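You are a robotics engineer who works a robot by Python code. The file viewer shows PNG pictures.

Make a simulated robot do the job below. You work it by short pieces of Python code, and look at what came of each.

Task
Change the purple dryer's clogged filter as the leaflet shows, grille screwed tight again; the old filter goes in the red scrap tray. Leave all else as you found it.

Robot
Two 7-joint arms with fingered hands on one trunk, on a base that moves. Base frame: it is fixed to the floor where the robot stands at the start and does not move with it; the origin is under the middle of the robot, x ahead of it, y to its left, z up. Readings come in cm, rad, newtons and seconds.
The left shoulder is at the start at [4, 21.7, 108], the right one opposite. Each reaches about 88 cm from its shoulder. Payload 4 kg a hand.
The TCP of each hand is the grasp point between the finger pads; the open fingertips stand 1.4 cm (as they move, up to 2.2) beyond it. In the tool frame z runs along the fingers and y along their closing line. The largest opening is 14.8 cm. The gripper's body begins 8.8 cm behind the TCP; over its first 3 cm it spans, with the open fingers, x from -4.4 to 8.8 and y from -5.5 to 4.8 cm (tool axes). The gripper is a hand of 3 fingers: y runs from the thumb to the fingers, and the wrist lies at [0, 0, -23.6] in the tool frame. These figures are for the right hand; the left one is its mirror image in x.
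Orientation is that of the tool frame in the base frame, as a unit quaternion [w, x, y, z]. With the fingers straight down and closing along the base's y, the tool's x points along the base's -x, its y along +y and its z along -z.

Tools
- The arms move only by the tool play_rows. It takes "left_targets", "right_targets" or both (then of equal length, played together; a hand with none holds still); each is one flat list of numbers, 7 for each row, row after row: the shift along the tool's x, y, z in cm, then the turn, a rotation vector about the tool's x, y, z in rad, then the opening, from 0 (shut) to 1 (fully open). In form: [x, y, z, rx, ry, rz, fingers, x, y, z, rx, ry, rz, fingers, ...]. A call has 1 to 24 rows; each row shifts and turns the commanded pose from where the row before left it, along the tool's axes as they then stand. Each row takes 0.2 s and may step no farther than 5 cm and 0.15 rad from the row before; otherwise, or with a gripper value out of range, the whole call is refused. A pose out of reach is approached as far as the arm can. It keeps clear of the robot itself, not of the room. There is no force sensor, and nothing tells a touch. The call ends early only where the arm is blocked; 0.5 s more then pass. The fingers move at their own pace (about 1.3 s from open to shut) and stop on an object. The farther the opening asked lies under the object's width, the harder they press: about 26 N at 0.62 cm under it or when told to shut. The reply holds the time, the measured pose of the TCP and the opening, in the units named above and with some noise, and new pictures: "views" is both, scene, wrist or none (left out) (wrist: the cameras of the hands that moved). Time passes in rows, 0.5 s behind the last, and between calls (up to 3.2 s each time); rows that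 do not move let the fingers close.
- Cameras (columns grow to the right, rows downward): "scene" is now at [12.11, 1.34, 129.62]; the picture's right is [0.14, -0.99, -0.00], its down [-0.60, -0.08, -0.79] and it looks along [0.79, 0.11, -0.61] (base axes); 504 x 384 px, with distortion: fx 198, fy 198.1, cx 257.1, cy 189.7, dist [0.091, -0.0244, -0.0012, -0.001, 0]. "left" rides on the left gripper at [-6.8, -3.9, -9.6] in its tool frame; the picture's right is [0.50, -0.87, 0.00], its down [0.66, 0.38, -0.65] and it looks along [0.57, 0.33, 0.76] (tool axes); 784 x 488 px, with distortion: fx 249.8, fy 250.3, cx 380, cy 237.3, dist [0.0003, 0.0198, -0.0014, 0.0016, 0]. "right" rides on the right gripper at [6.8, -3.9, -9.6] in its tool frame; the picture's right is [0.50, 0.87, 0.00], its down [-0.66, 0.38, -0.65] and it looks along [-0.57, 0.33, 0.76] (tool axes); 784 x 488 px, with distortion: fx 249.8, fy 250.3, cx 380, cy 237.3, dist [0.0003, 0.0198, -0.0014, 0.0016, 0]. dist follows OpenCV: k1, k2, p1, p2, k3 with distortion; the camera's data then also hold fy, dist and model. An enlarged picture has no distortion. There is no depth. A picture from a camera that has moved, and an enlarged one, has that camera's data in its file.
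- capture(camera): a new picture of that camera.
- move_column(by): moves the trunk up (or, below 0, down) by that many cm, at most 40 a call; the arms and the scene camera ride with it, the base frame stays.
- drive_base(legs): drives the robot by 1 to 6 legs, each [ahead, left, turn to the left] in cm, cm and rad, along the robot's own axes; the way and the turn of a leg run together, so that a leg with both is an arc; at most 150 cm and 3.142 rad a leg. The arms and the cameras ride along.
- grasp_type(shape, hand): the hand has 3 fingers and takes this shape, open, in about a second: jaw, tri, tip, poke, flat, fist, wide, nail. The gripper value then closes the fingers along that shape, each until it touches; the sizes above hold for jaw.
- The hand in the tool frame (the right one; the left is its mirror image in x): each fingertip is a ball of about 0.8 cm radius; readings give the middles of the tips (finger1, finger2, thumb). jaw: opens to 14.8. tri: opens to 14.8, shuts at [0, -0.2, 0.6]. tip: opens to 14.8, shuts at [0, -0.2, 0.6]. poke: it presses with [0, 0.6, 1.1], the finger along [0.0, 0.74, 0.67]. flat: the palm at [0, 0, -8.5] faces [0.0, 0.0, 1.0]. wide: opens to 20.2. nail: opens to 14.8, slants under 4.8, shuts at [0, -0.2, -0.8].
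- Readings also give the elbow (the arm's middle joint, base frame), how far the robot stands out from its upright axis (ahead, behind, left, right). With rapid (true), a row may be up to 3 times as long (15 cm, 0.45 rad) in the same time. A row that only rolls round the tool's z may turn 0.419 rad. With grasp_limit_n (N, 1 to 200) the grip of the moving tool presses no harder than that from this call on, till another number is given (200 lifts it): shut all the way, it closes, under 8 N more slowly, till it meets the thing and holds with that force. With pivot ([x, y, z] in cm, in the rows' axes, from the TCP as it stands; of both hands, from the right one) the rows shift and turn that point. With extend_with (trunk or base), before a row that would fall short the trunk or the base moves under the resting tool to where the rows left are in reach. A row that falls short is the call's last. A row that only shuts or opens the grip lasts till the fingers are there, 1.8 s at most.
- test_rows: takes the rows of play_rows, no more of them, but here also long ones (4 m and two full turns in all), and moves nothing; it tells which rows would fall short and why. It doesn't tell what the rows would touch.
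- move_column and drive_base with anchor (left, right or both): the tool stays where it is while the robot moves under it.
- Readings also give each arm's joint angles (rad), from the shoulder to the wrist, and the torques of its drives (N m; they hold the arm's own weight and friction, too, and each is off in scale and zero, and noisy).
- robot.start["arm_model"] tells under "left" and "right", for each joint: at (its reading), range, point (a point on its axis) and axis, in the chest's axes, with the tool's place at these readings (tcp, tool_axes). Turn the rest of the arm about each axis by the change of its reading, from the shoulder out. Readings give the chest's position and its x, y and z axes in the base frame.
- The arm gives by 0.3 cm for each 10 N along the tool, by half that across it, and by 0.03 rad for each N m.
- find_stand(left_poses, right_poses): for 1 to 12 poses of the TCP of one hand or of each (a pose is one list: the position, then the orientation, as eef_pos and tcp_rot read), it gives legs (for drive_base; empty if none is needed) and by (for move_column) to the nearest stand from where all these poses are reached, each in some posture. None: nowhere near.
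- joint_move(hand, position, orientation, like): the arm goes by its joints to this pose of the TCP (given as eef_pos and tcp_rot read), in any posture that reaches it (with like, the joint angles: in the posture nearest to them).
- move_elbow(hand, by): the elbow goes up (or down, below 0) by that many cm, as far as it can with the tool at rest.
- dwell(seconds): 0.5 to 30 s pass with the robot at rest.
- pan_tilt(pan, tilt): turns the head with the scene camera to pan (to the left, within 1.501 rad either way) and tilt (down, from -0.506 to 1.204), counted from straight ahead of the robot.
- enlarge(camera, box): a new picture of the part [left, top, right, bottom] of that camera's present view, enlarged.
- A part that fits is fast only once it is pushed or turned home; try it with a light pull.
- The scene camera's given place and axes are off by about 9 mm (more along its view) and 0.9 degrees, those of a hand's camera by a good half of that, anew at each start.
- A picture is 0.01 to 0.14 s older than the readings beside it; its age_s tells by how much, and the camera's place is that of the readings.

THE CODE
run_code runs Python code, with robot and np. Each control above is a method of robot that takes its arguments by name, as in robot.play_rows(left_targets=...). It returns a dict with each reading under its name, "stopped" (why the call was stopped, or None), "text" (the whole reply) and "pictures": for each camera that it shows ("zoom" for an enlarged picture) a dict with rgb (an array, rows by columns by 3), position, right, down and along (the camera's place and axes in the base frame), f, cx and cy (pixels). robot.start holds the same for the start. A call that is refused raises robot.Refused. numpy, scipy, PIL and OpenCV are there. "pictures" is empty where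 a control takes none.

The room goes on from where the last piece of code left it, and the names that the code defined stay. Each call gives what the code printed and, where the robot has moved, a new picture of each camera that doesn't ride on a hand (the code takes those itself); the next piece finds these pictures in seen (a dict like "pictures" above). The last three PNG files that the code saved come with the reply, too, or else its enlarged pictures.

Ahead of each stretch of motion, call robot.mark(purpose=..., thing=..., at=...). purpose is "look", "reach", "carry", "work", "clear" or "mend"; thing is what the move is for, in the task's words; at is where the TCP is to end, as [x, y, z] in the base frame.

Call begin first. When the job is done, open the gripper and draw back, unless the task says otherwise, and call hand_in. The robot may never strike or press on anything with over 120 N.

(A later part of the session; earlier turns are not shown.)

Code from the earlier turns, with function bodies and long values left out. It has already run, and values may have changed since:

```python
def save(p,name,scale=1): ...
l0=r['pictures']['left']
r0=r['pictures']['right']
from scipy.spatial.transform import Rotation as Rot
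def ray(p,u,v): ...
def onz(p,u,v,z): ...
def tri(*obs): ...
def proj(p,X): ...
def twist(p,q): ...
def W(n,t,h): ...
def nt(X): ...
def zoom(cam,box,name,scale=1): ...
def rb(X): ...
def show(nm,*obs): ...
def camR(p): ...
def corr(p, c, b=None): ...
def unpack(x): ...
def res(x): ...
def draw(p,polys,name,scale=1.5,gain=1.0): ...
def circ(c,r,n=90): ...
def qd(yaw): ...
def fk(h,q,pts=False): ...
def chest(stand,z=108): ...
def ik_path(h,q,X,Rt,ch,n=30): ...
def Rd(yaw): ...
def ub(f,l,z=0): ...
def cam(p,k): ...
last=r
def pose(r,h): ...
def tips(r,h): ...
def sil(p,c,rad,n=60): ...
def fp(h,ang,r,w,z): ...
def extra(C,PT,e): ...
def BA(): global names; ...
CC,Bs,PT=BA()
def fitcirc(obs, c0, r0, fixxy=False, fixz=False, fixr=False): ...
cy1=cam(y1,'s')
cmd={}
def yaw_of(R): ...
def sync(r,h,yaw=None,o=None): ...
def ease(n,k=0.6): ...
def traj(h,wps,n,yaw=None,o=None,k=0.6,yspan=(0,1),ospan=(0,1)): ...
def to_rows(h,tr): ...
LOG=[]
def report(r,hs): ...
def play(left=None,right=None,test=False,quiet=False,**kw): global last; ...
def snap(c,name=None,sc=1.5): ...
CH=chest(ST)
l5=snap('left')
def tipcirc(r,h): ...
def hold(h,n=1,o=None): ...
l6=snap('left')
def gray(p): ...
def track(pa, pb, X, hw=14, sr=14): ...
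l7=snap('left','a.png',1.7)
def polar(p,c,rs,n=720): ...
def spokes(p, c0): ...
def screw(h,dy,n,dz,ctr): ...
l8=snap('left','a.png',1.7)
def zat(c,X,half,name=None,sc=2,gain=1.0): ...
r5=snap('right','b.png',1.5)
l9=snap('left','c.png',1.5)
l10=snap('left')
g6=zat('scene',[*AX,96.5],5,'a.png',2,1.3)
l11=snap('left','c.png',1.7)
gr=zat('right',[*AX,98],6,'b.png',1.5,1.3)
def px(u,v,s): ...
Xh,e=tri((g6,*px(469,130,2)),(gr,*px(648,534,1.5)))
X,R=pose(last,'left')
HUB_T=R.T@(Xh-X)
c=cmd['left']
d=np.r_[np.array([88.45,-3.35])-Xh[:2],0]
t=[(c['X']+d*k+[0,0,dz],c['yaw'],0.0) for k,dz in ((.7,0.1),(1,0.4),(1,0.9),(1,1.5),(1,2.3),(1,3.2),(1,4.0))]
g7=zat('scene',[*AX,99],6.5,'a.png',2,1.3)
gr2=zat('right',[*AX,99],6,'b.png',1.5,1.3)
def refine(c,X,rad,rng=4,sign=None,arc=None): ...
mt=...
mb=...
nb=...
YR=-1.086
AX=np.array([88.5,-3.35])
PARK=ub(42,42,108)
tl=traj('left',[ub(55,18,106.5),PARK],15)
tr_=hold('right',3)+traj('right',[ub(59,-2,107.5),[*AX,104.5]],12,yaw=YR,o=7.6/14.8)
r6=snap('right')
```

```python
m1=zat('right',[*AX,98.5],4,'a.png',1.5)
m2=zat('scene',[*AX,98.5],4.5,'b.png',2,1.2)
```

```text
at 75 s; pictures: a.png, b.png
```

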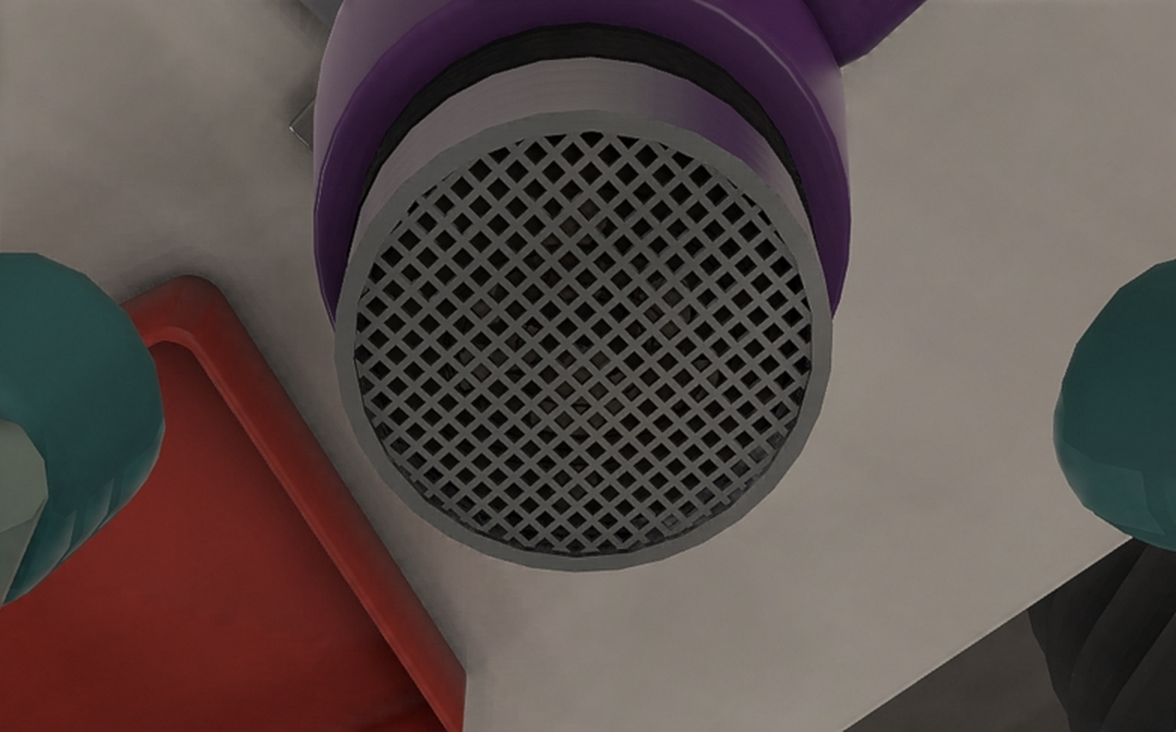

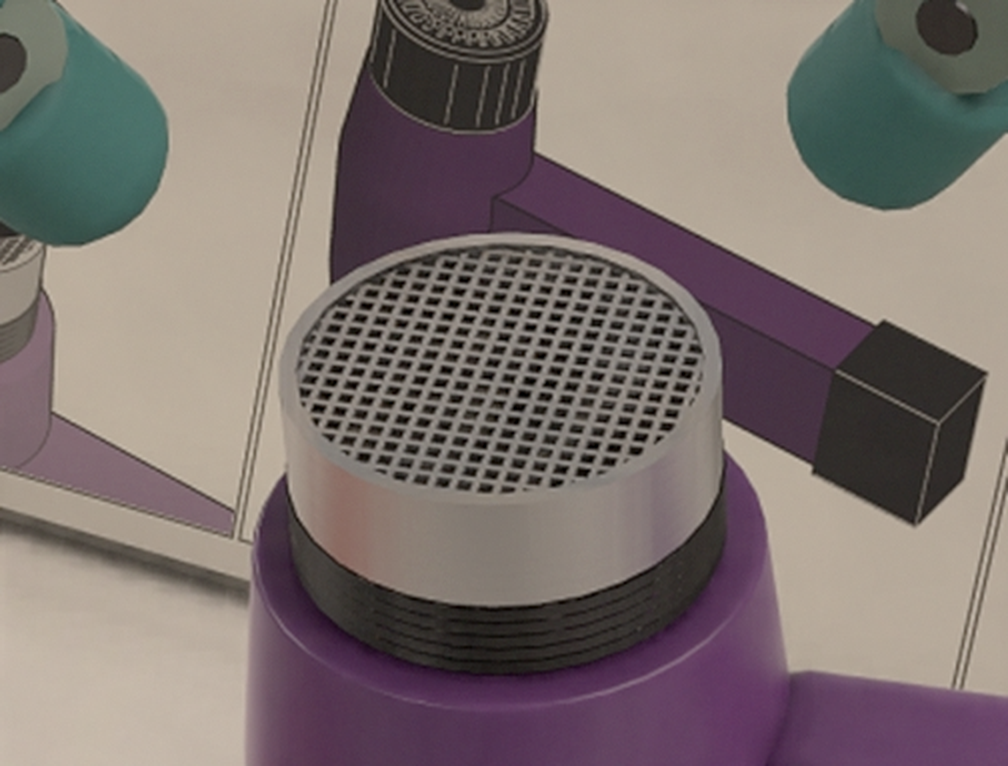

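```python
o1=[(m1,335,350,1.5),(m1,832,340,1.5),(m1,590,109,1.5),(m1,583,572,1.5),(m1,410,508,1.5),(m1,760,505,1.5)]
o2=[(m2,279,375,2),(m2,721,360,2),(m2,510,233,2),(m2,500,505,2),(m2,360,270,2),(m2,650,267,2)]
print('both',fitcirc(o1+o2,[*AX,98.9],2.55))
for z in (98.6,98.75,98.9):
    print(z,'hand',fitcirc(o1,[*AX,z],2.55,fixz=True)[0],'scene',fitcirc(o2,[*AX,z],2.55,fixz=True)[0])
c_=fitcirc(o1+o2,[*AX,98.9],2.55)[0]
print('bottom',fitcirc([(m2,500,605,2),(m2,350,568,2),(m2,660,568,2),(m1,590,57,1.5)],[*c_[:2],97.3],c_[3],fixxy=True,fixr=True))
print('neck bottom',fitcirc([(m2,500,673,2),(m1,590,22,1.5)],[*c_[:2],96.3],c_[3]+.05,fixxy=True,fixr=True))
draw(m2,[circ(c_[:3],c_[3]),np.vstack([sil(m2,t,.8,60) for t in tips(last,'right')])],'b.png',2,1.5)
```

```text
both (array([88.37, -3.38, 98.76,  2.57]), array([-0.03,  0.04,  0.07, -0.04, -0.06,  0.03,  0.06, -0.07,  0.03, -0.02,  0.04, -0.05]))
98.6 hand [88.42 -3.36 98.6   2.61] scene [88.2  -3.55 98.6   2.58]
98.75 hand [88.36 -3.32 98.75  2.58] scene [88.37 -3.46 98.75  2.57]
98.9 hand [88.29 -3.28 98.9   2.56] scene [88.54 -3.37 98.9   2.55]
bottom (array([88.37, -3.38, 97.25,  2.57]), array([-0.05,  0.01,  0.03,  0.07]))
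neck bottom (array([88.37, -3.38, 96.28,  2.62]), array([-0.02,  0.06]))
at 75 s; pictures: b.png
```

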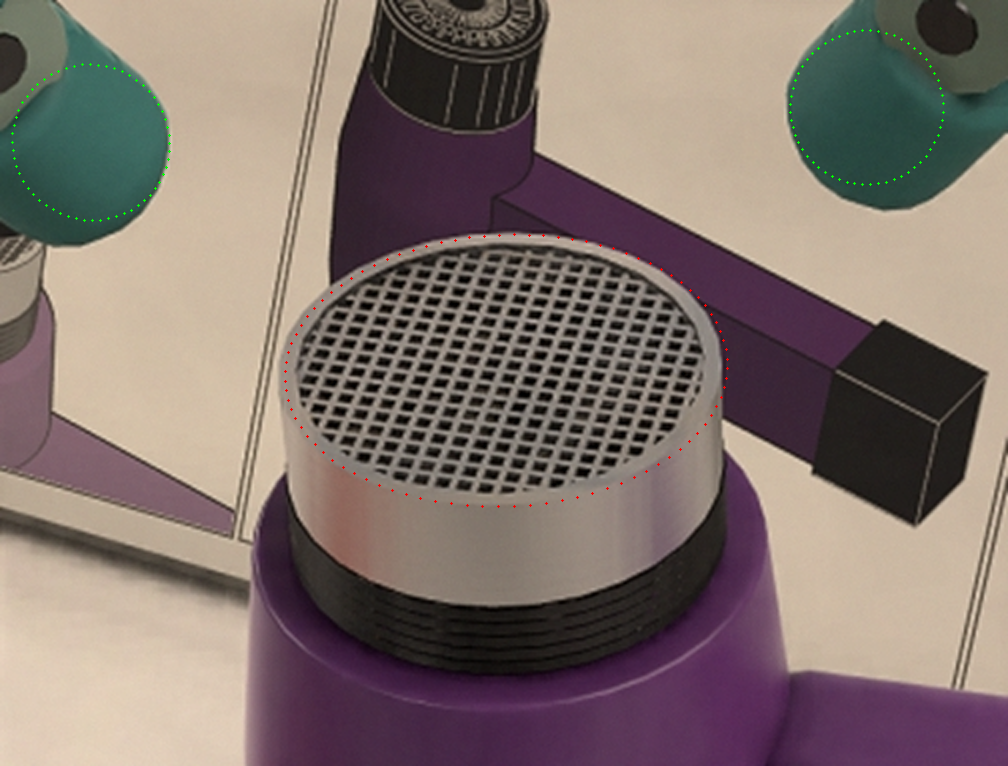

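```python
AX=np.array([88.4,-3.37])
sync(last,'right',o=7.6/14.8)
t=traj('right',[[*AX,98.8]],6,yaw=YR,o=6.2/14.8)
t+=[(t[-1][0],YR,0.0)]
r=play(right=t,grasp_limit_n=6)
print(tipcirc(r,'right')); MESH_GRIP=(pose(r,'right'),np.array(r['right_fingertips']))
m3=zat('right',[*AX,98.5],4.5,'a.png',1.5)
m4=zat('scene',[*AX,98.5],4.5,'b.png',2,1.2)
```

```text
t 77.7 stopped None
right pos [88.37 -3.24 98.94] err [-0.03  0.13  0.14] roterr [-0.002  0.001  0.002] yaw -1.086 open 4.8
   q [ 1.94  0.49 -1.63  1.72 -1.91  2.    0.78] tau [16.28, -1.7, 5.75, -0.55, -0.01, 0.02, -0.06] 
   tips [[2.6, 1.55, 0.63], [-2.63, 1.68, 0.55], [-0.03, -3.24, 0.6]] elbow [ 61.33 -21.58 119.87]
(array([-0.06, -0.11,  0.59]), np.float64(4.664826832749181), array([88.3 , -3.34, 98.35]))
at 78 s; pictures: scene, a.png, b.png
```

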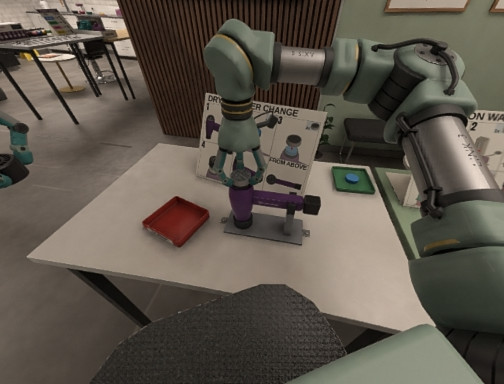

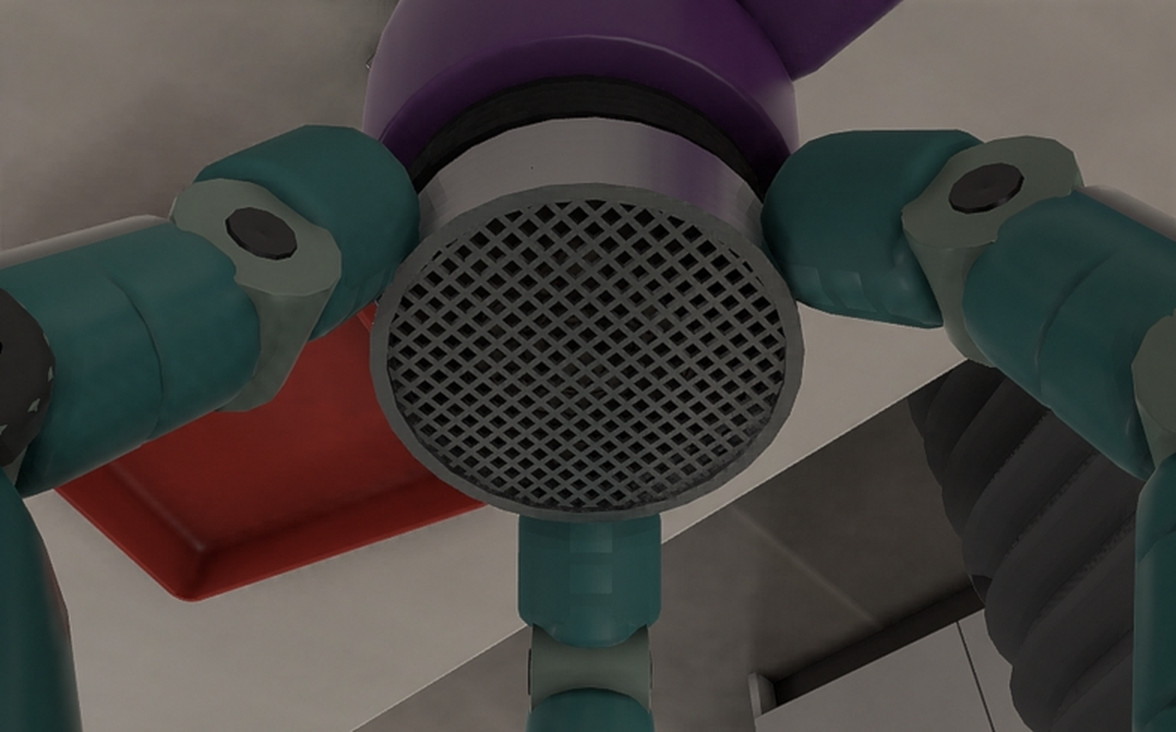

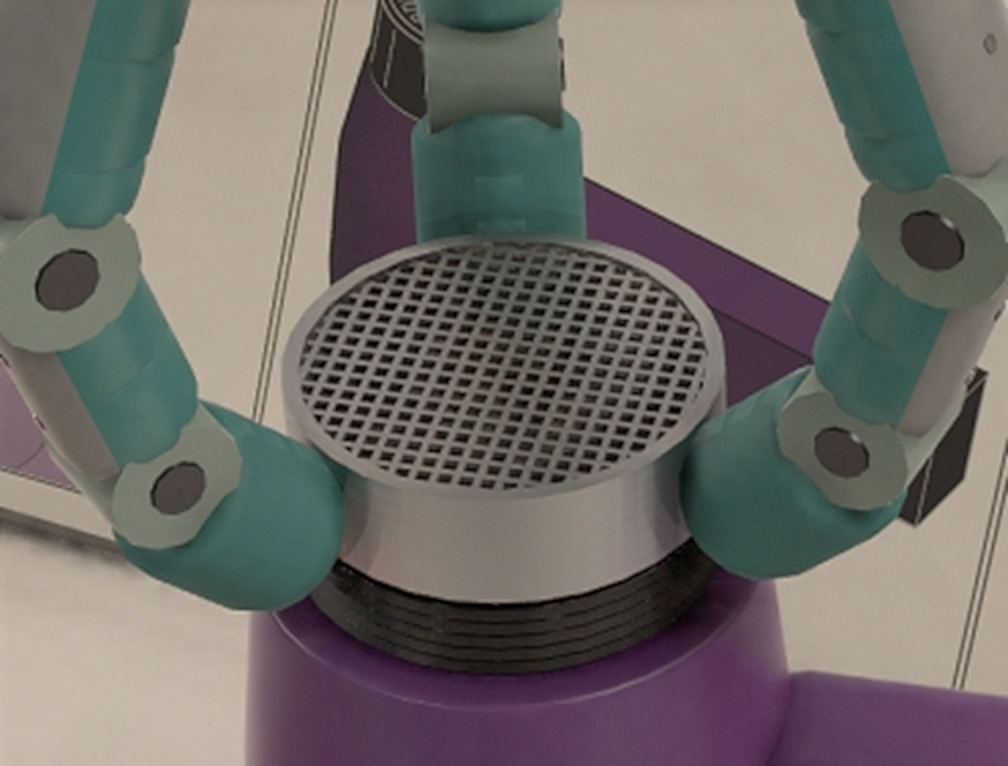

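```python
robot.mark(purpose="carry", thing="mesh screen", at=[float(v) for v in ub(68,-25,81.4)])
c=cmd['right']
t=[(c['X']+[0,0,dz],YR,0.0) for dz in (0.3,0.8,1.5,2.3,3.2,4.2,5.0)]
r=play(right=t)
print(tipcirc(r,'right'))
m5=zat('right',[*AX,101.5],5.5,'a.png',1.5)
m6=zat('scene',[*AX,100.5],6,'b.png',2,1.2)
```

```text
t 79.6 stopped None
right pos [ 88.54  -3.3  103.96] err [0.14 0.07 0.16] roterr [-0.002  0.001  0.002] yaw -1.086 open 4.8
   q [ 2.04  0.47 -1.63  1.64 -1.86  2.09  0.69] tau [16.98, -1.91, 5.28, -1.35, 0.07, 0.12, -0.12] 
   tips [[2.6, 1.55, 0.63], [-2.63, 1.68, 0.55], [-0.03, -3.24, 0.6]] elbow [ 59.96 -21.31 123.16]
(array([-0.06, -0.11,  0.59]), np.float64(4.664826832749181), array([ 88.47,  -3.4 , 103.37]))
at 80 s; pictures: scene, a.png, b.png
```

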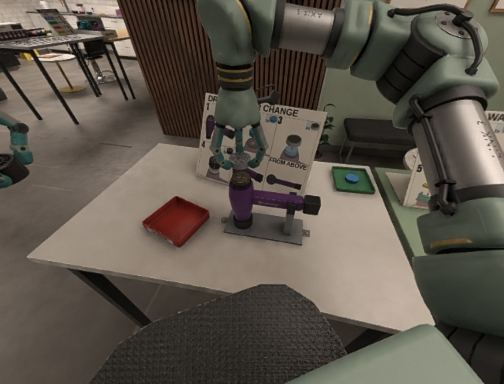

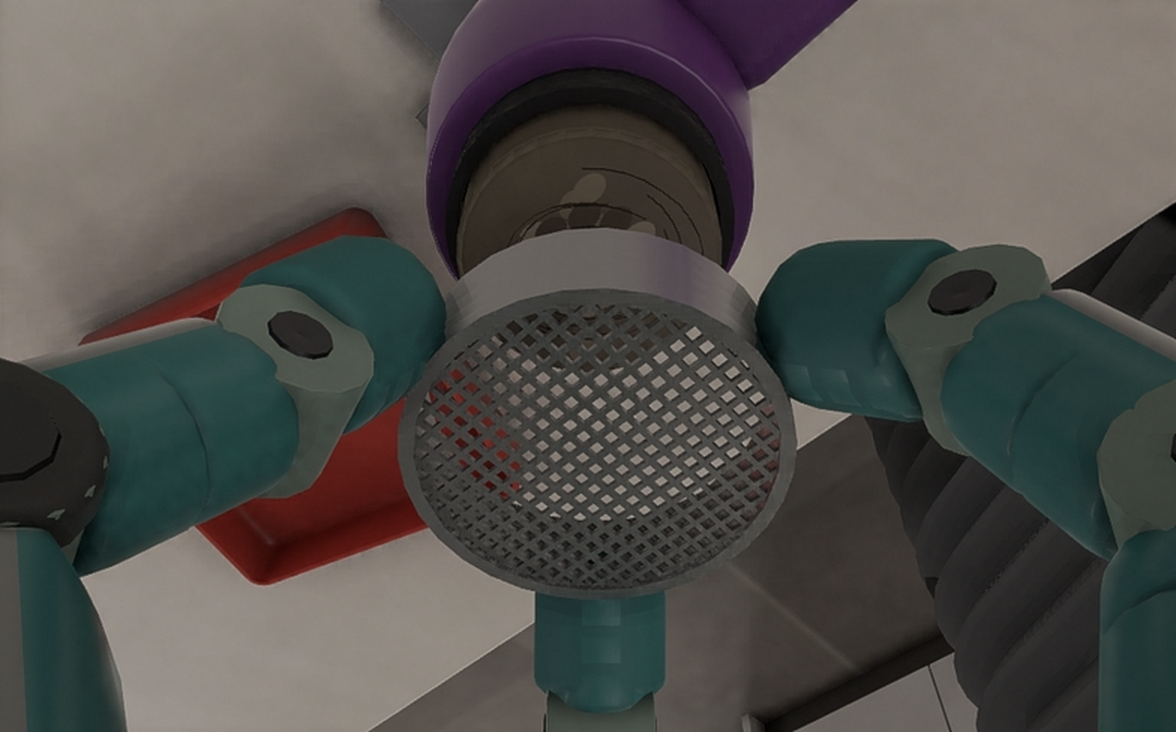

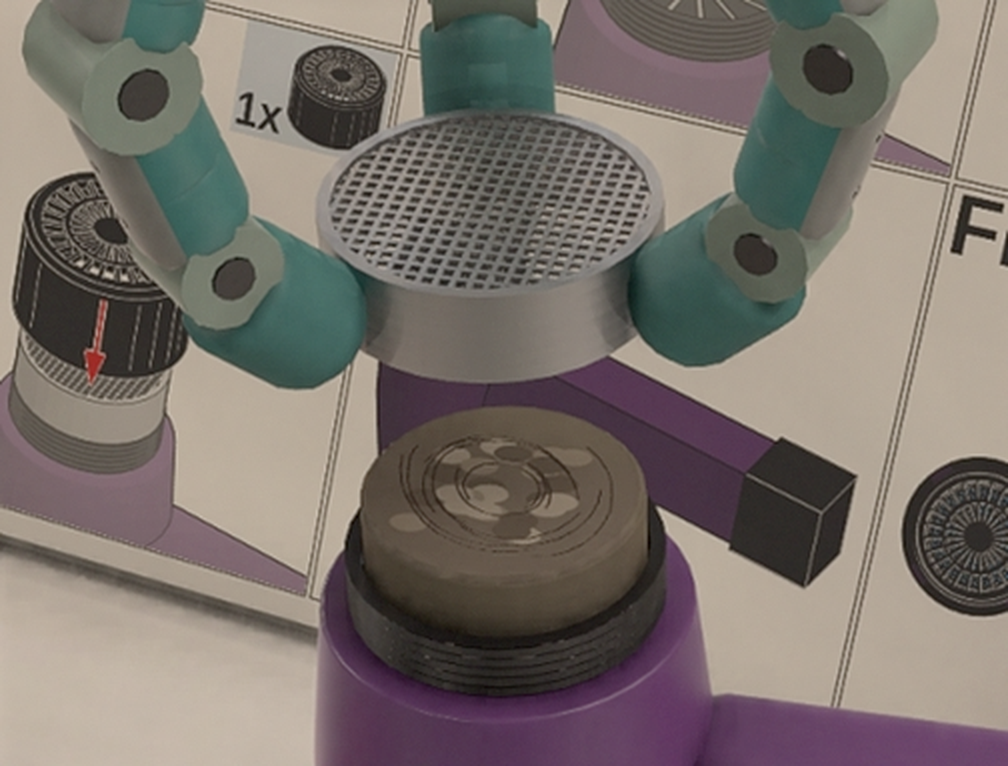

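```python
ft=fitcirc([(m6,361,503,2),(m6,648,497,2),(m6,515,406,2),(m6,420,428,2),(m6,600,428,2),(m5,590,128,1.5),(m5,463,235,1.5),(m5,718,235,1.5)],[*AX,98.4],2.25);print('old filter top',ft)
sync(last,'right')
MS=ub(68,-25)[:2]
t=traj('right',[ub(63,-9,103.5),ub(66.8,-22,98.5),[*MS,89],[*MS,82.6]],17,k=0.8)
play(right=t,test=True)
print(np.array([rb(a[0]) for a in t]))
r=play(right=t)
m7=zat('right',[*MS,81],9,'a.png',1.5)
m8=zat('scene',[*MS,81.5],7,'b.png',2,1.2)
r7=snap('right','c.png')
```

```text
old filter top (array([88.41, -3.38, 98.33,  2.27]), array([ 0.04,  0.01,  0.04, -0.01, -0.02,  0.05, -0.07, -0.04]))
right max step 4.247772953859429 0.0019992949016574973
every row is in reach
right fingertips at the last pose, as now bent (base frame): [[74.5, 29.3, 82.0], [77.1, 24.6, 82.0], [71.6, 24.8, 82.0]]
[[ 60.06   5.72 103.96]
 [ 60.32   4.09 103.95]
 [ 60.71   1.87 103.92]
 [ 61.21  -0.81 103.85]
 [ 61.83  -3.86 103.75]
 [ 62.56  -7.15 103.6 ]
 [ 63.42 -10.67 103.33]
 [ 64.51 -14.65 102.43]
 [ 65.64 -18.48 100.96]
 [ 66.57 -21.36  99.15]
 [ 67.2  -23.04  96.82]
 [ 67.71 -24.32  93.42]
 [ 67.98 -24.95  90.06]
 [ 68.   -25.    87.37]
 [ 68.   -25.    85.17]
 [ 68.   -25.    83.54]
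 [ 68.   -25.    82.6 ]]
t 84.1 stopped None
right pos [74.38 26.29 82.71] err [-0.131  0.069  0.11 ] roterr [ 0.003  0.001 -0.003] yaw -1.084 open 4.74
   q [ 1.82  1.33 -1.92  1.98 -2.1   1.74  0.31] tau [9.36, -4.57, 6.12, 0.95, 0.05, 0.03, -0.05] 
   tips [[2.62, 1.38, 0.57], [-2.71, 1.52, 0.6], [-0.03, -3.24, 0.6]] elbow [ 53.42 -48.97 109.84]
at 84 s; pictures: scene, a.png, b.png, c.png
```

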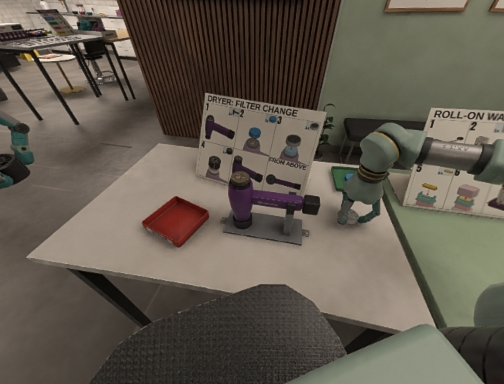

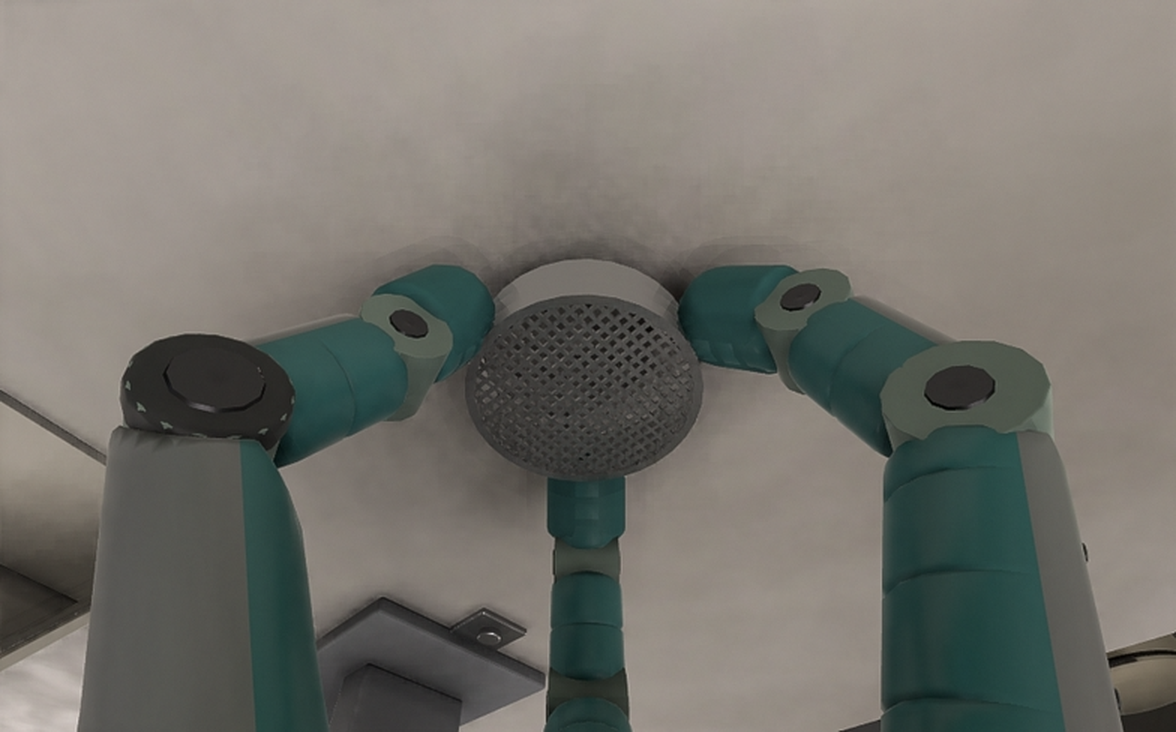

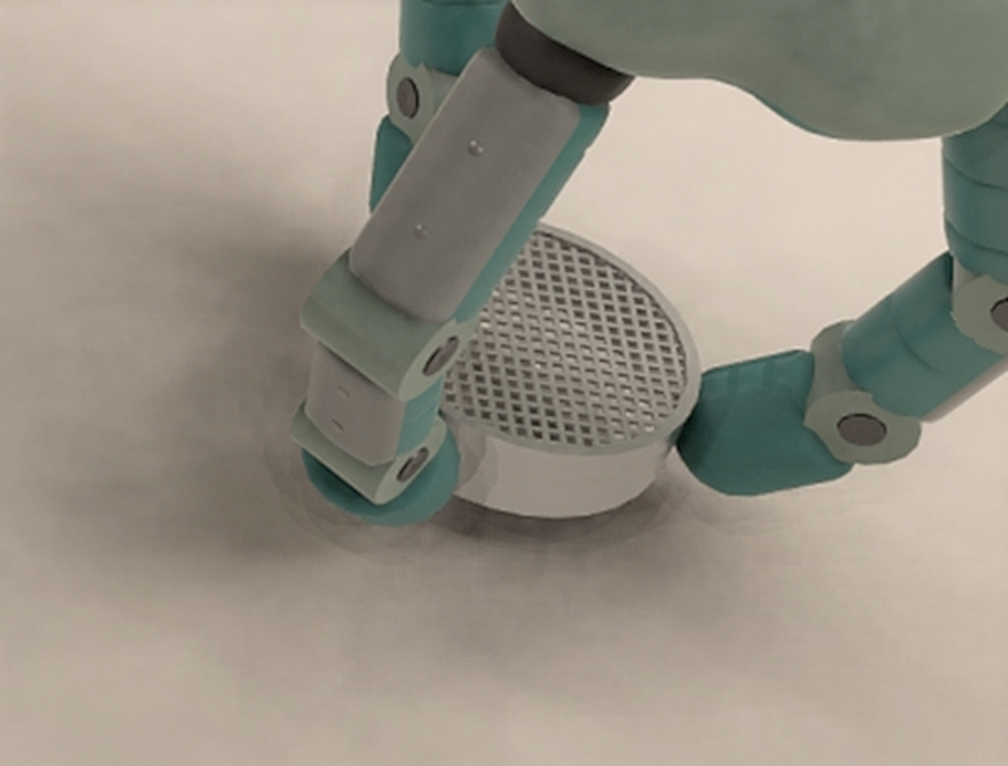

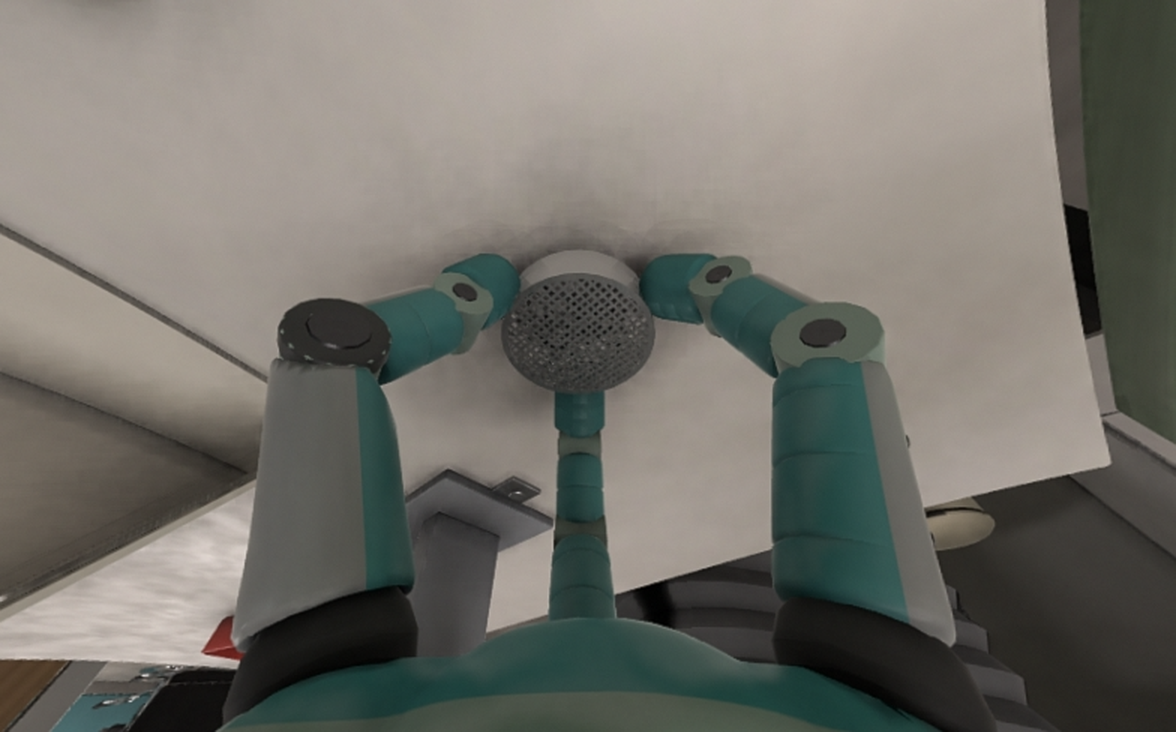

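```python
m9=zat('right',PT['boltR'],5,'a.png',1.5,1.2)
m10=zat('scene',PT['boltR'],5,'b.png',2,1.2)
print(tri((m7,*px(488,638,1.5)),(cy1,*px(1011,771,2.4))),tri((m7,*px(383,607,1.5)),(cy1,*px(970,637,2.4))))
```

```text
(array([84.46, 15.34, 80.35]), [0.04, 0.04]) (array([80.36, 13.29, 80.44]), [0.07, 0.07])
at 84 s; pictures: a.png, b.png
```

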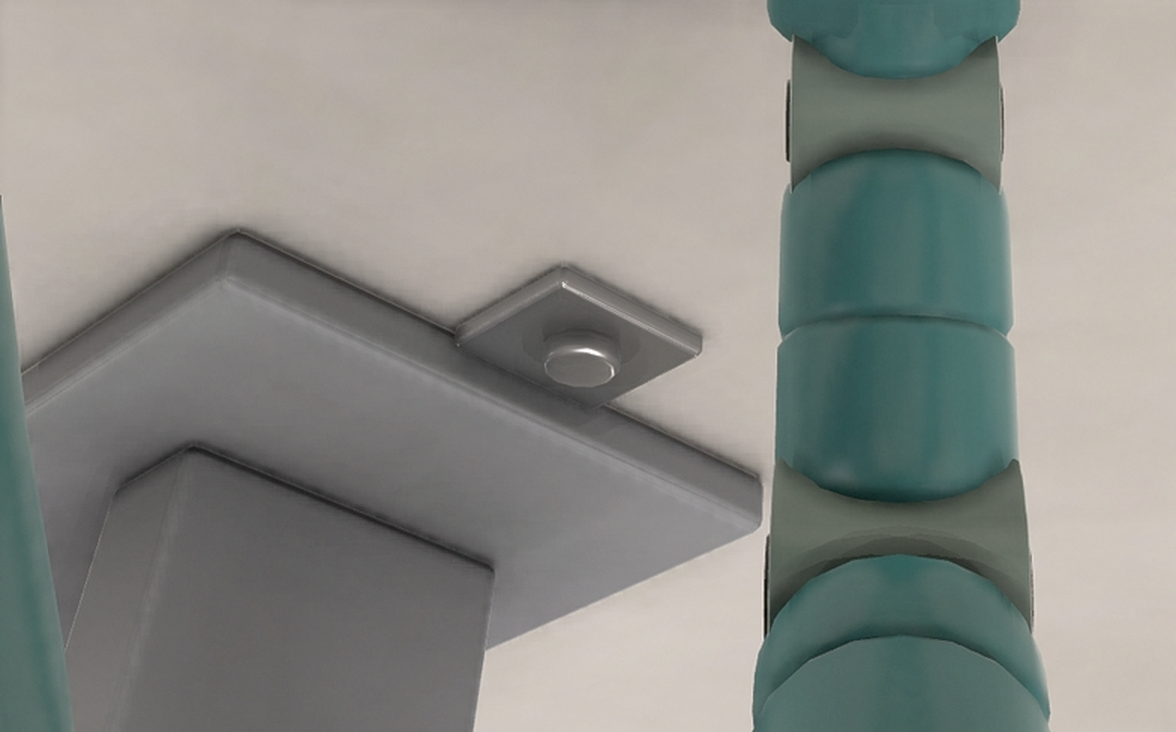

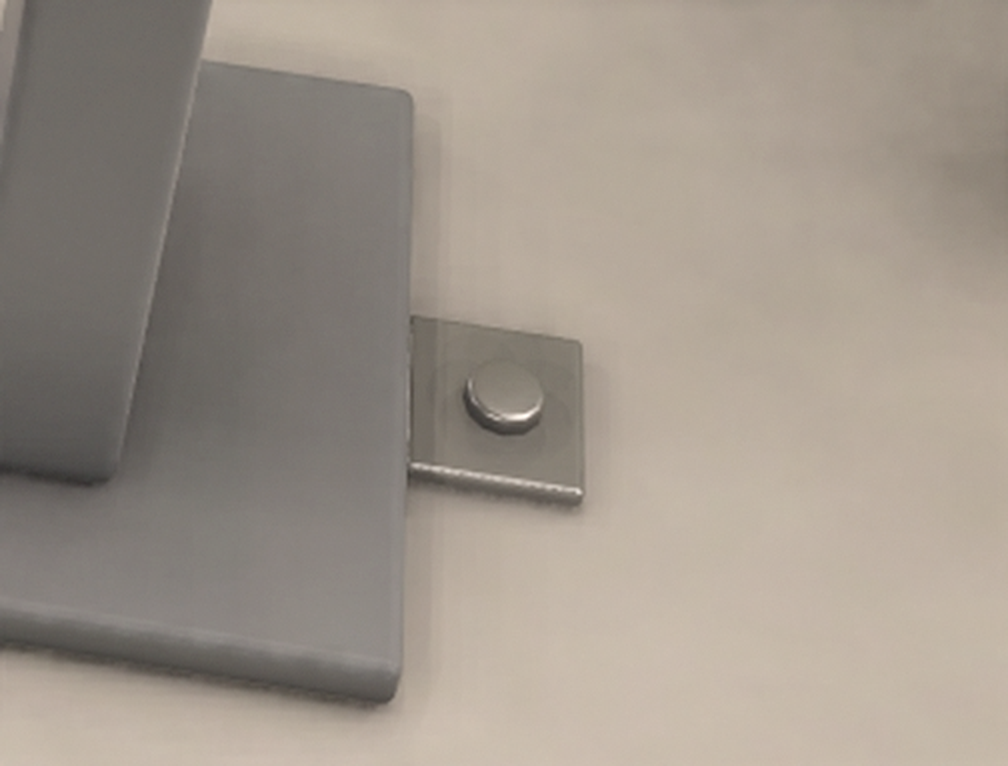

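```python
print('bolt',tri((m9,*px(581,367,1.5)),(m10,*px(507,391,2))))
Xb,_=tri((m9,*px(564,286,1.5)),(m10,*px(581,341,2)));print('bracket top far',Xb,_)
print('bracket top near',tri((m9,*px(701,351,1.5)),(m10,*px(582,494,2))),'bottom',tri((m9,*px(701,331,1.5)),(m10,*px(580,505,2))))
print('plate bottom near',tri((m9,*px(757,478,1.5)),(m10,*px(393,702,2))))
for z in (79.6,79.8,80): print(z,proj(m9,[*Xb[:2],z])[0]*1.5)
o1=[(m7,466,385,1.5),(m7,703,380,1.5),(m7,585,294,1.5),(m7,585,480,1.5)]
o2=[(m8,699,385,2),(m8,590,456,2),(m8,620,254,2),(m8,480,437,2)]
print('mesh top',fitcirc(o1+o2,[*MS,82.5],2.57),fitcirc(o1,[*MS,82.5],2.57,fixr=True))
```

```text
bolt (array([84.47, 15.41, 80.42]), [0.04, 0.04])
bracket top far [83.16 16.11 80.16] [0.03, 0.03]
bracket top near (array([85.39, 16.59, 80.12]), [0.03, 0.03]) bottom (array([85.36, 16.61, 79.85]), [0.03, 0.03])
plate bottom near (array([89.  , 15.09, 79.93]), [0.08, 0.08])
79.6 [571.89 244.32]
79.8 [570.03 258.58]
80 [568.14 273.03]
mesh top (array([74.27, 26.1 , 82.49,  2.62]), array([-0.02, -0.01, -0.02, -0.02, -0.01, -0.03,  0.05,  0.06])) (array([74.2 , 26.15, 82.61,  2.57]), array([ 0.,  0., -0., -0.]))
at 84 s; pictures: none, as the robot has not moved
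```

```python
sync(last,'right'); c=cmd['right']; X0=c['X'].copy()
t=[(X0-[0,0,dz],YR,0.0) for dz in (0.5,0.9,1.12,1.12)]
t+=[(X0-[0,0,1.12],YR,6.6/14.8)]
r=play(right=t); MESH_SET=pose(r,'right')
m11=zat('right',[*MS,81],6,'a.png',1.5)
m12=zat('scene',[*MS,81],6,'b.png',2,1.2)
robot.mark(purpose="reach", thing="old filter", at=[88.4,-3.37,98.6])
sync(last,'right')
t=traj('right',[[*cmd['right']['X'][:2],88],ub(66.8,-22,98.5),ub(63,-9,103.5),[*AX,102.5]],16,k=0.8,o=6.2/14.8,ospan=(0.4,1))
print(np.array([rb(a[0]) for a in t]))
r=play(right=t)
m13=zat('right',[*AX,98],4,'c.png',1.5,1.2)
```

```text
t 86.5 stopped None
right pos [74.39 26.27 81.43] err [ 0.01 -0.02 -0.16] roterr [ 0.003  0.001 -0.001] yaw -1.086 open 6.74
   q [ 1.86  1.32 -2.01  1.97 -2.08  1.68  0.34] tau [9.56, -5.17, 5.53, 0.78, -0.02, 0.0, -0.07] 
   tips [[3.61, 2.16, 0.58], [-3.85, 2.2, 0.61], [-0.01, -4.11, 0.55]] elbow [ 53.55 -48.62 109.71]
[[ 68.11 -25.07  82.48]
 [ 68.11 -25.07  84.31]
 [ 68.11 -25.07  86.8 ]
 [ 68.05 -24.95  89.89]
 [ 67.7  -24.16  93.71]
 [ 67.1  -22.75  97.32]
 [ 66.36 -20.76  99.66]
 [ 65.24 -17.23 101.62]
 [ 64.   -12.88 103.02]
 [ 62.94  -8.76 103.5 ]
 [ 62.13  -5.11 103.48]
 [ 61.44  -1.71 103.39]
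 [ 60.9    1.31 103.2 ]
 [ 60.49   3.81 102.94]
 [ 60.21   5.66 102.68]
 [ 60.06   6.71 102.5 ]]
t 91.1 stopped None
right pos [ 88.45  -3.17 102.73] err [0.05 0.2  0.23] roterr [-0.006 -0.006 -0.   ] yaw -1.087 open 6.17
   q [ 2.01  0.48 -1.63  1.66 -1.87  2.06  0.71] tau [16.59, -1.16, 5.64, -0.82, 0.0, -0.01, -0.06] 
   tips [[3.41, 1.82, 0.66], [-3.37, 2.03, 0.6], [0.0, -3.89, 0.58]] elbow [ 60.39 -21.5  122.25]
at 91 s; pictures: scene, a.png, b.png, c.png
```

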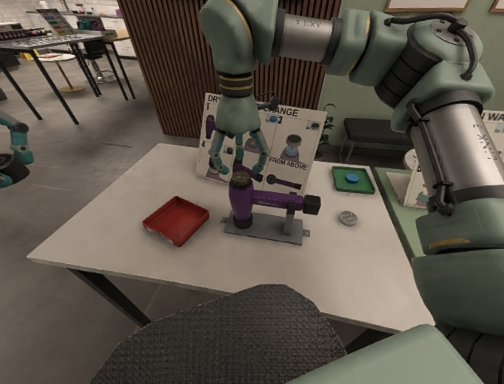

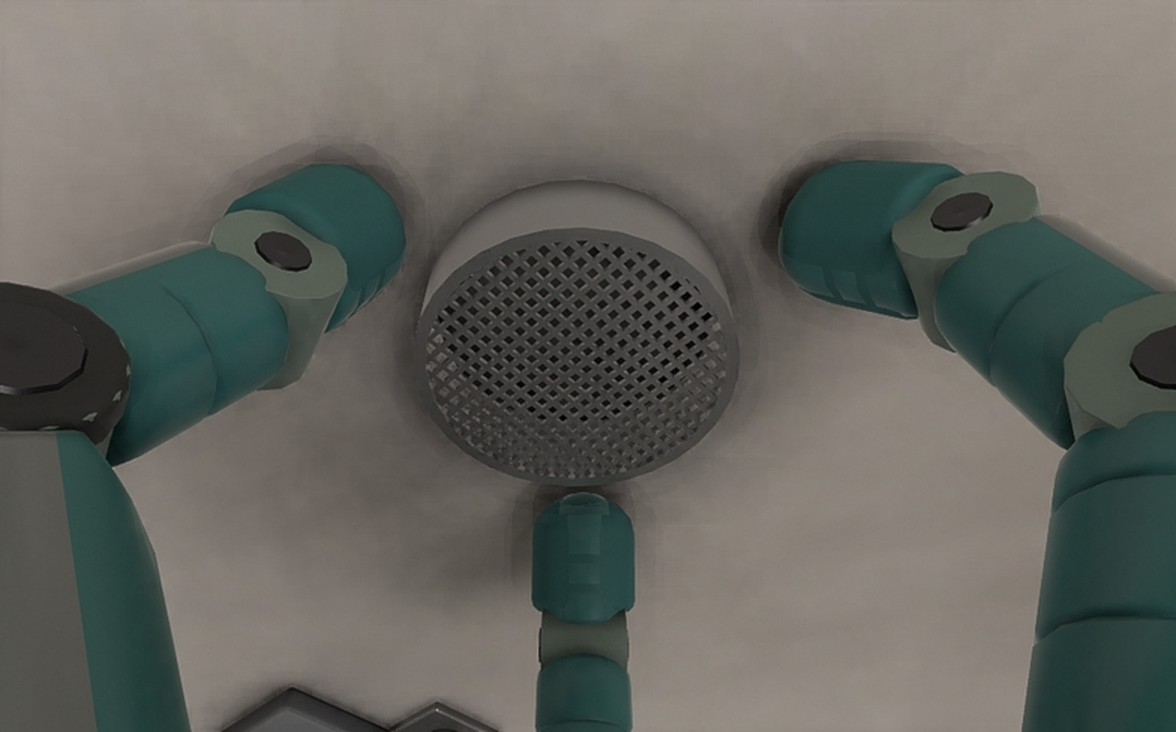

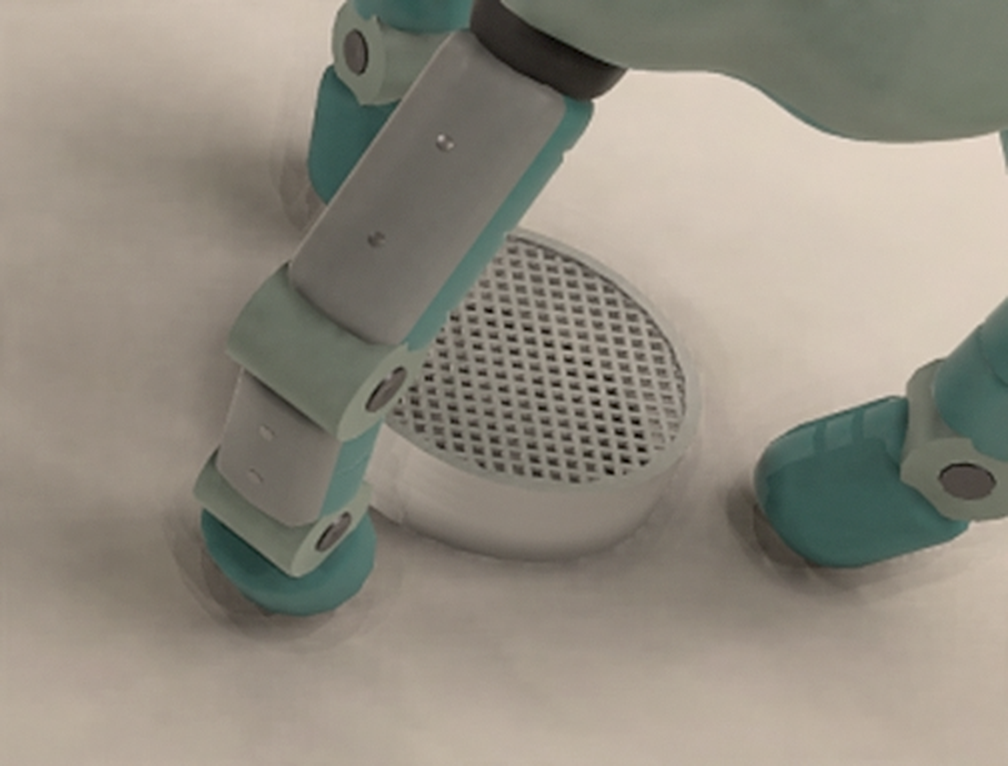

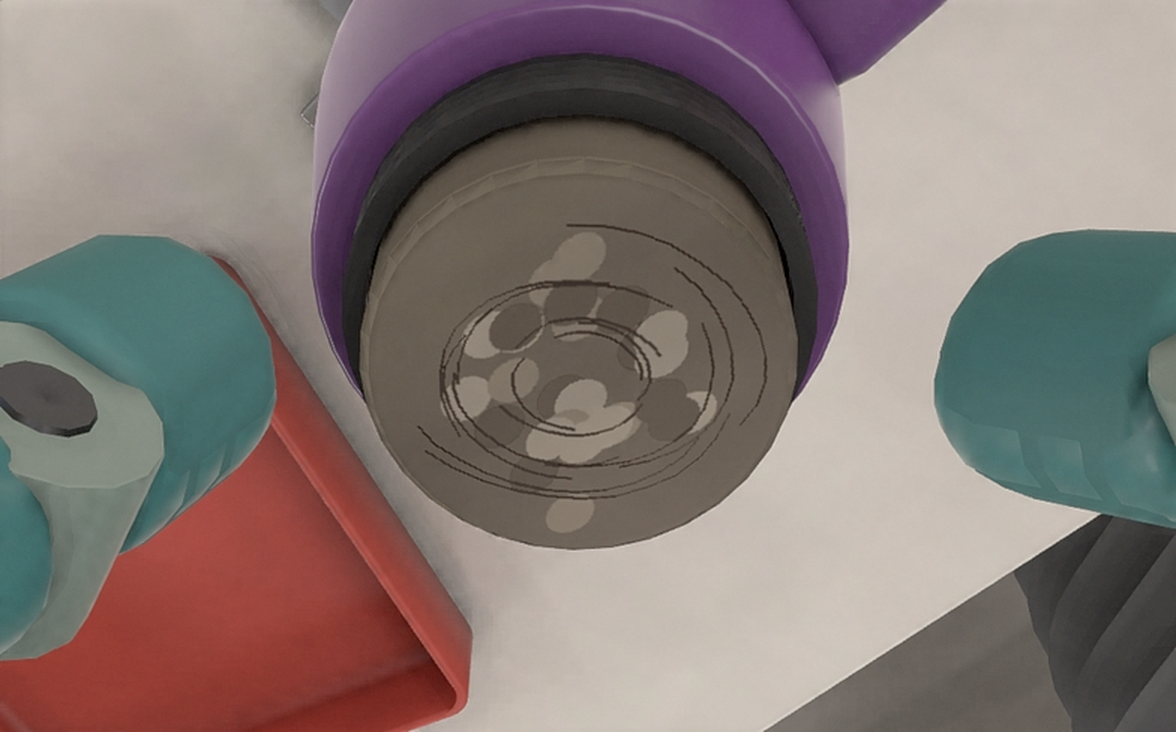

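```python
m14=zat('scene',[*AX,98],4.5,'b.png',2,1.2)
with np.printoptions(precision=3):
    for i in range(4):
        p=robot.capture(camera='right')['pictures']['right']; print(p['position'],p['along'])
    X,R=pose(last,'right'); print(X+R@[6.8,-3.9,-9.6])
o1=[(m13,360,360,1.5),(m13,797,355,1.5),(m13,585,158,1.5),(m13,578,549,1.5)]
print(fitcirc(o1,[*AX,98.3],2.27,fixz=True),fitcirc(o1,[*AX,98.3],2.27,fixr=True))
```

```text
[ 81.77   0.9  112.36] [ 0.555 -0.352 -0.754]
[ 81.77   0.9  112.36] [ 0.555 -0.352 -0.754]
[ 81.77   0.9  112.36] [ 0.555 -0.352 -0.754]
[ 81.77   0.9  112.36] [ 0.555 -0.352 -0.754]
[ 81.778   1.089 112.267]
(array([88.27, -3.41, 98.3 ,  2.28]), array([-0., -0.,  0.,  0.])) (array([88.23, -3.39, 98.38,  2.27]), array([-0., -0.,  0.,  0.]))
at 91 s; pictures: b.png
```

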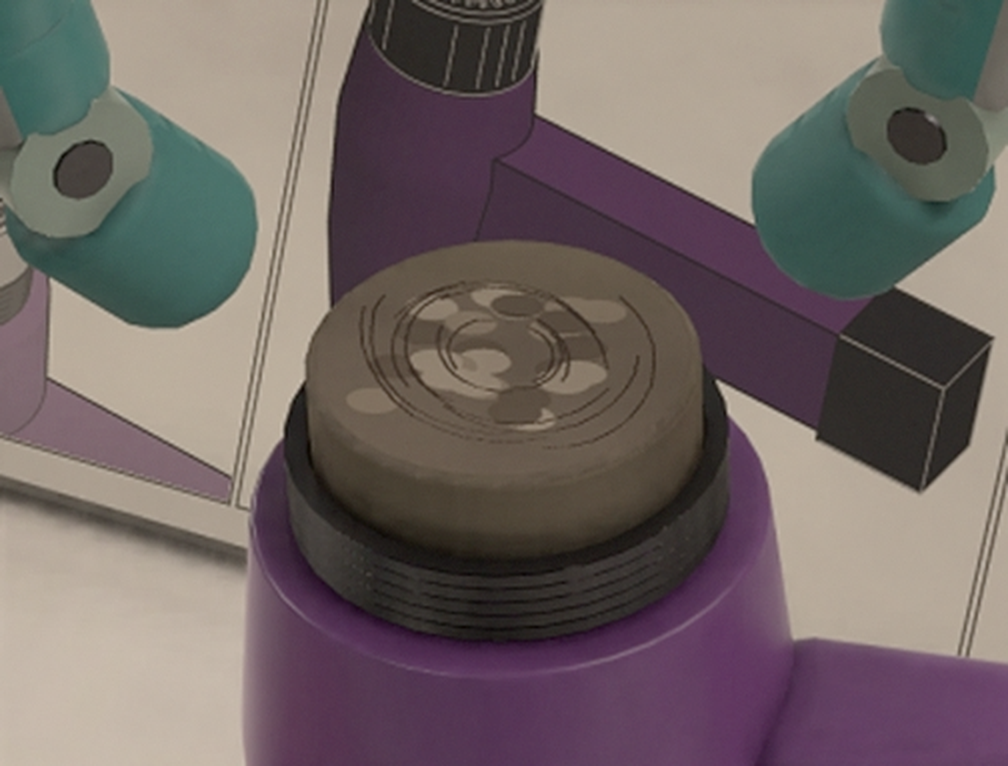

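```python
def mount(pairs):
    ts=[];Rs=[]
    for rr,h,p in pairs:
        X,R=pose(rr,h); ts.append(R.T@(p['position']-X)); Rs.append(R.T@camR(p))
    with np.printoptions(precision=3): print(np.array(ts))
    return np.median(ts,0),Rot.from_matrix(Rs).mean().as_matrix()
def unc(p,k):
    c=CC[k]; R=camR(p)@Rot.from_rotvec(c[3:]).as_matrix().T; q=dict(p); q['position']=p['position']-R@c[:3]; q['right'],q['down'],q['along']=R.T; return q
def at(t): return min(LOG,key=lambda l:abs(l['clock']-t))
MR=mount([(robot.start,'right',r0),(at(38.7),'right',r5),(at(75.1),'right',unc(r6,'r')),(at(77.7),'right',unc(m3,'r')),(at(79.6),'right',unc(m5,'r')),(at(84.1),'right',unc(m7,'r')),(at(86.5),'right',unc(m11,'r')),(at(91.1),'right',unc(m13,'r'))])
ML=mount([(robot.start,'left',l0),(at(29.4),'left',unc(l5,'l')),(at(32.3),'left',unc(l6,'l')),(at(34.8),'left',unc(l7,'l')),(at(38.7),'left',unc(l8,'l')),(at(42.6),'left',unc(l9,'l')),(at(49.2),'left',unc(l10,'l')),(at(68.9),'left',unc(l11,'l'))])
with np.printoptions(precision=4): print(MR,ML)
def campose(h):
    p=robot.capture(camera=h)['pictures'][h]; t,Rm=MR if h=='right' else ML
    R=Rot.from_matrix(camR(p)@Rm.T).as_matrix(); return p['position']-R@t,R
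X,R=campose('right');print(X,Rot.from_matrix(R@Rd(YR).T).as_rotvec()*1000)
o2=[(m14,306,365,2),(m14,702,358,2),(m14,510,240,2),(m14,505,487,2)]
print(fitcirc(o1+o2,[*AX,98.3],2.27))
print('rim',fitcirc([(m14,285,450,2),(m14,729,440,2),(m14,510,572,2),(m13,343,320,1.5),(m13,818,305,1.5),(m13,588,88,1.5)],[*AX,97.25],2.6))
```

```text
[[ 6.852 -3.834 -9.644]
 [ 6.678 -4.371 -9.817]
 [ 6.824 -3.878 -9.861]
 [ 6.724 -3.931 -9.63 ]
 [ 6.817 -3.915 -9.63 ]
 [ 6.765 -3.997 -9.694]
 [ 6.624 -3.902 -9.744]
 [ 6.635 -3.995 -9.692]]
[[-6.811 -3.98  -9.714]
 [-6.701 -3.938 -9.582]
 [-6.73  -3.917 -9.732]
 [-6.656 -3.848 -9.671]
 [-6.717 -3.93  -9.519]
 [-6.785 -3.761 -9.48 ]
 [-6.74  -3.863 -9.567]
 [-6.798 -3.961 -9.695]]
(array([ 6.7442, -3.923 , -9.6932]), array([[ 0.5002, -0.6546, -0.5668],
       [ 0.8659,  0.3786,  0.3269],
       [ 0.0006, -0.6543,  0.7562]])) (array([-6.7352, -3.9233, -9.6264]), array([[ 0.5   ,  0.6554,  0.5661],
       [-0.866 ,  0.378 ,  0.3273],
       [ 0.0006, -0.6539,  0.7566]]))
[ 88.4   -3.27 102.69] [-2.25 -2.67 -1.43]
(array([88.31, -3.45, 98.24,  2.3 ]), array([-0.02,  0.01,  0.01, -0.02,  0.01, -0.02,  0.02,  0.01]))
rim (array([88.34, -3.44, 97.26,  2.62]), array([ 0.02, -0.01, -0.01, -0.02,  0.  ,  0.02]))
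at 91 s; pictures: none, as the robot has not moved
```

```python
def sync2(h,w=0.5):
    X1,R1=pose(last,h); X2,R2=campose(h); y=cmd[h]['yaw']
    R=Rot.from_matrix([R1,R2,cmd[h]['R']]).mean().as_matrix()
    cmd[h]=dict(cmd[h],X=(X1+X2)/2,R=R)
    return cmd[h]['X']
print(sync2('right'))
t=traj('right',[[88.39,-3.37,98.58]],6,yaw=YR,o=5.8/14.8,k=0.9)
t+=[(t[-1][0],YR,0.0)]
r=play(right=t,grasp_limit_n=6)
print(tipcirc(r,'right'),campose('right')[0]); OLD_GRIP=(pose(r,'right'),campose('right'),np.array(r['right_fingertips']))
m15=zat('right',[*AX,98],4.5,'a.png',1.5,1.2)
m16=zat('scene',[*AX,98],4.5,'b.png',2,1.2)
```

```text
[ 88.43  -3.22 102.71]
t 94.0 stopped None
right pos [88.34 -3.39 98.59] err [-0.05 -0.02  0.01] roterr [-0.007  0.004 -0.001] yaw -1.086 open 4.11
   q [ 1.93  0.49 -1.63  1.73 -1.91  1.99  0.79] tau [16.55, -1.99, 5.69, -0.59, 0.31, 0.14, -0.12] 
   tips [[2.39, 1.42, 0.63], [-2.46, 1.47, 0.64], [-0.02, -2.68, 0.49]] elbow [ 61.32 -21.57 119.9 ]
(array([-0.05,  0.1 ,  0.59]), np.float64(3.9509030707316497), array([88.44, -3.39, 98.  ])) [88.39 -3.37 98.53]
at 94 s; pictures: scene, a.png, b.png
```

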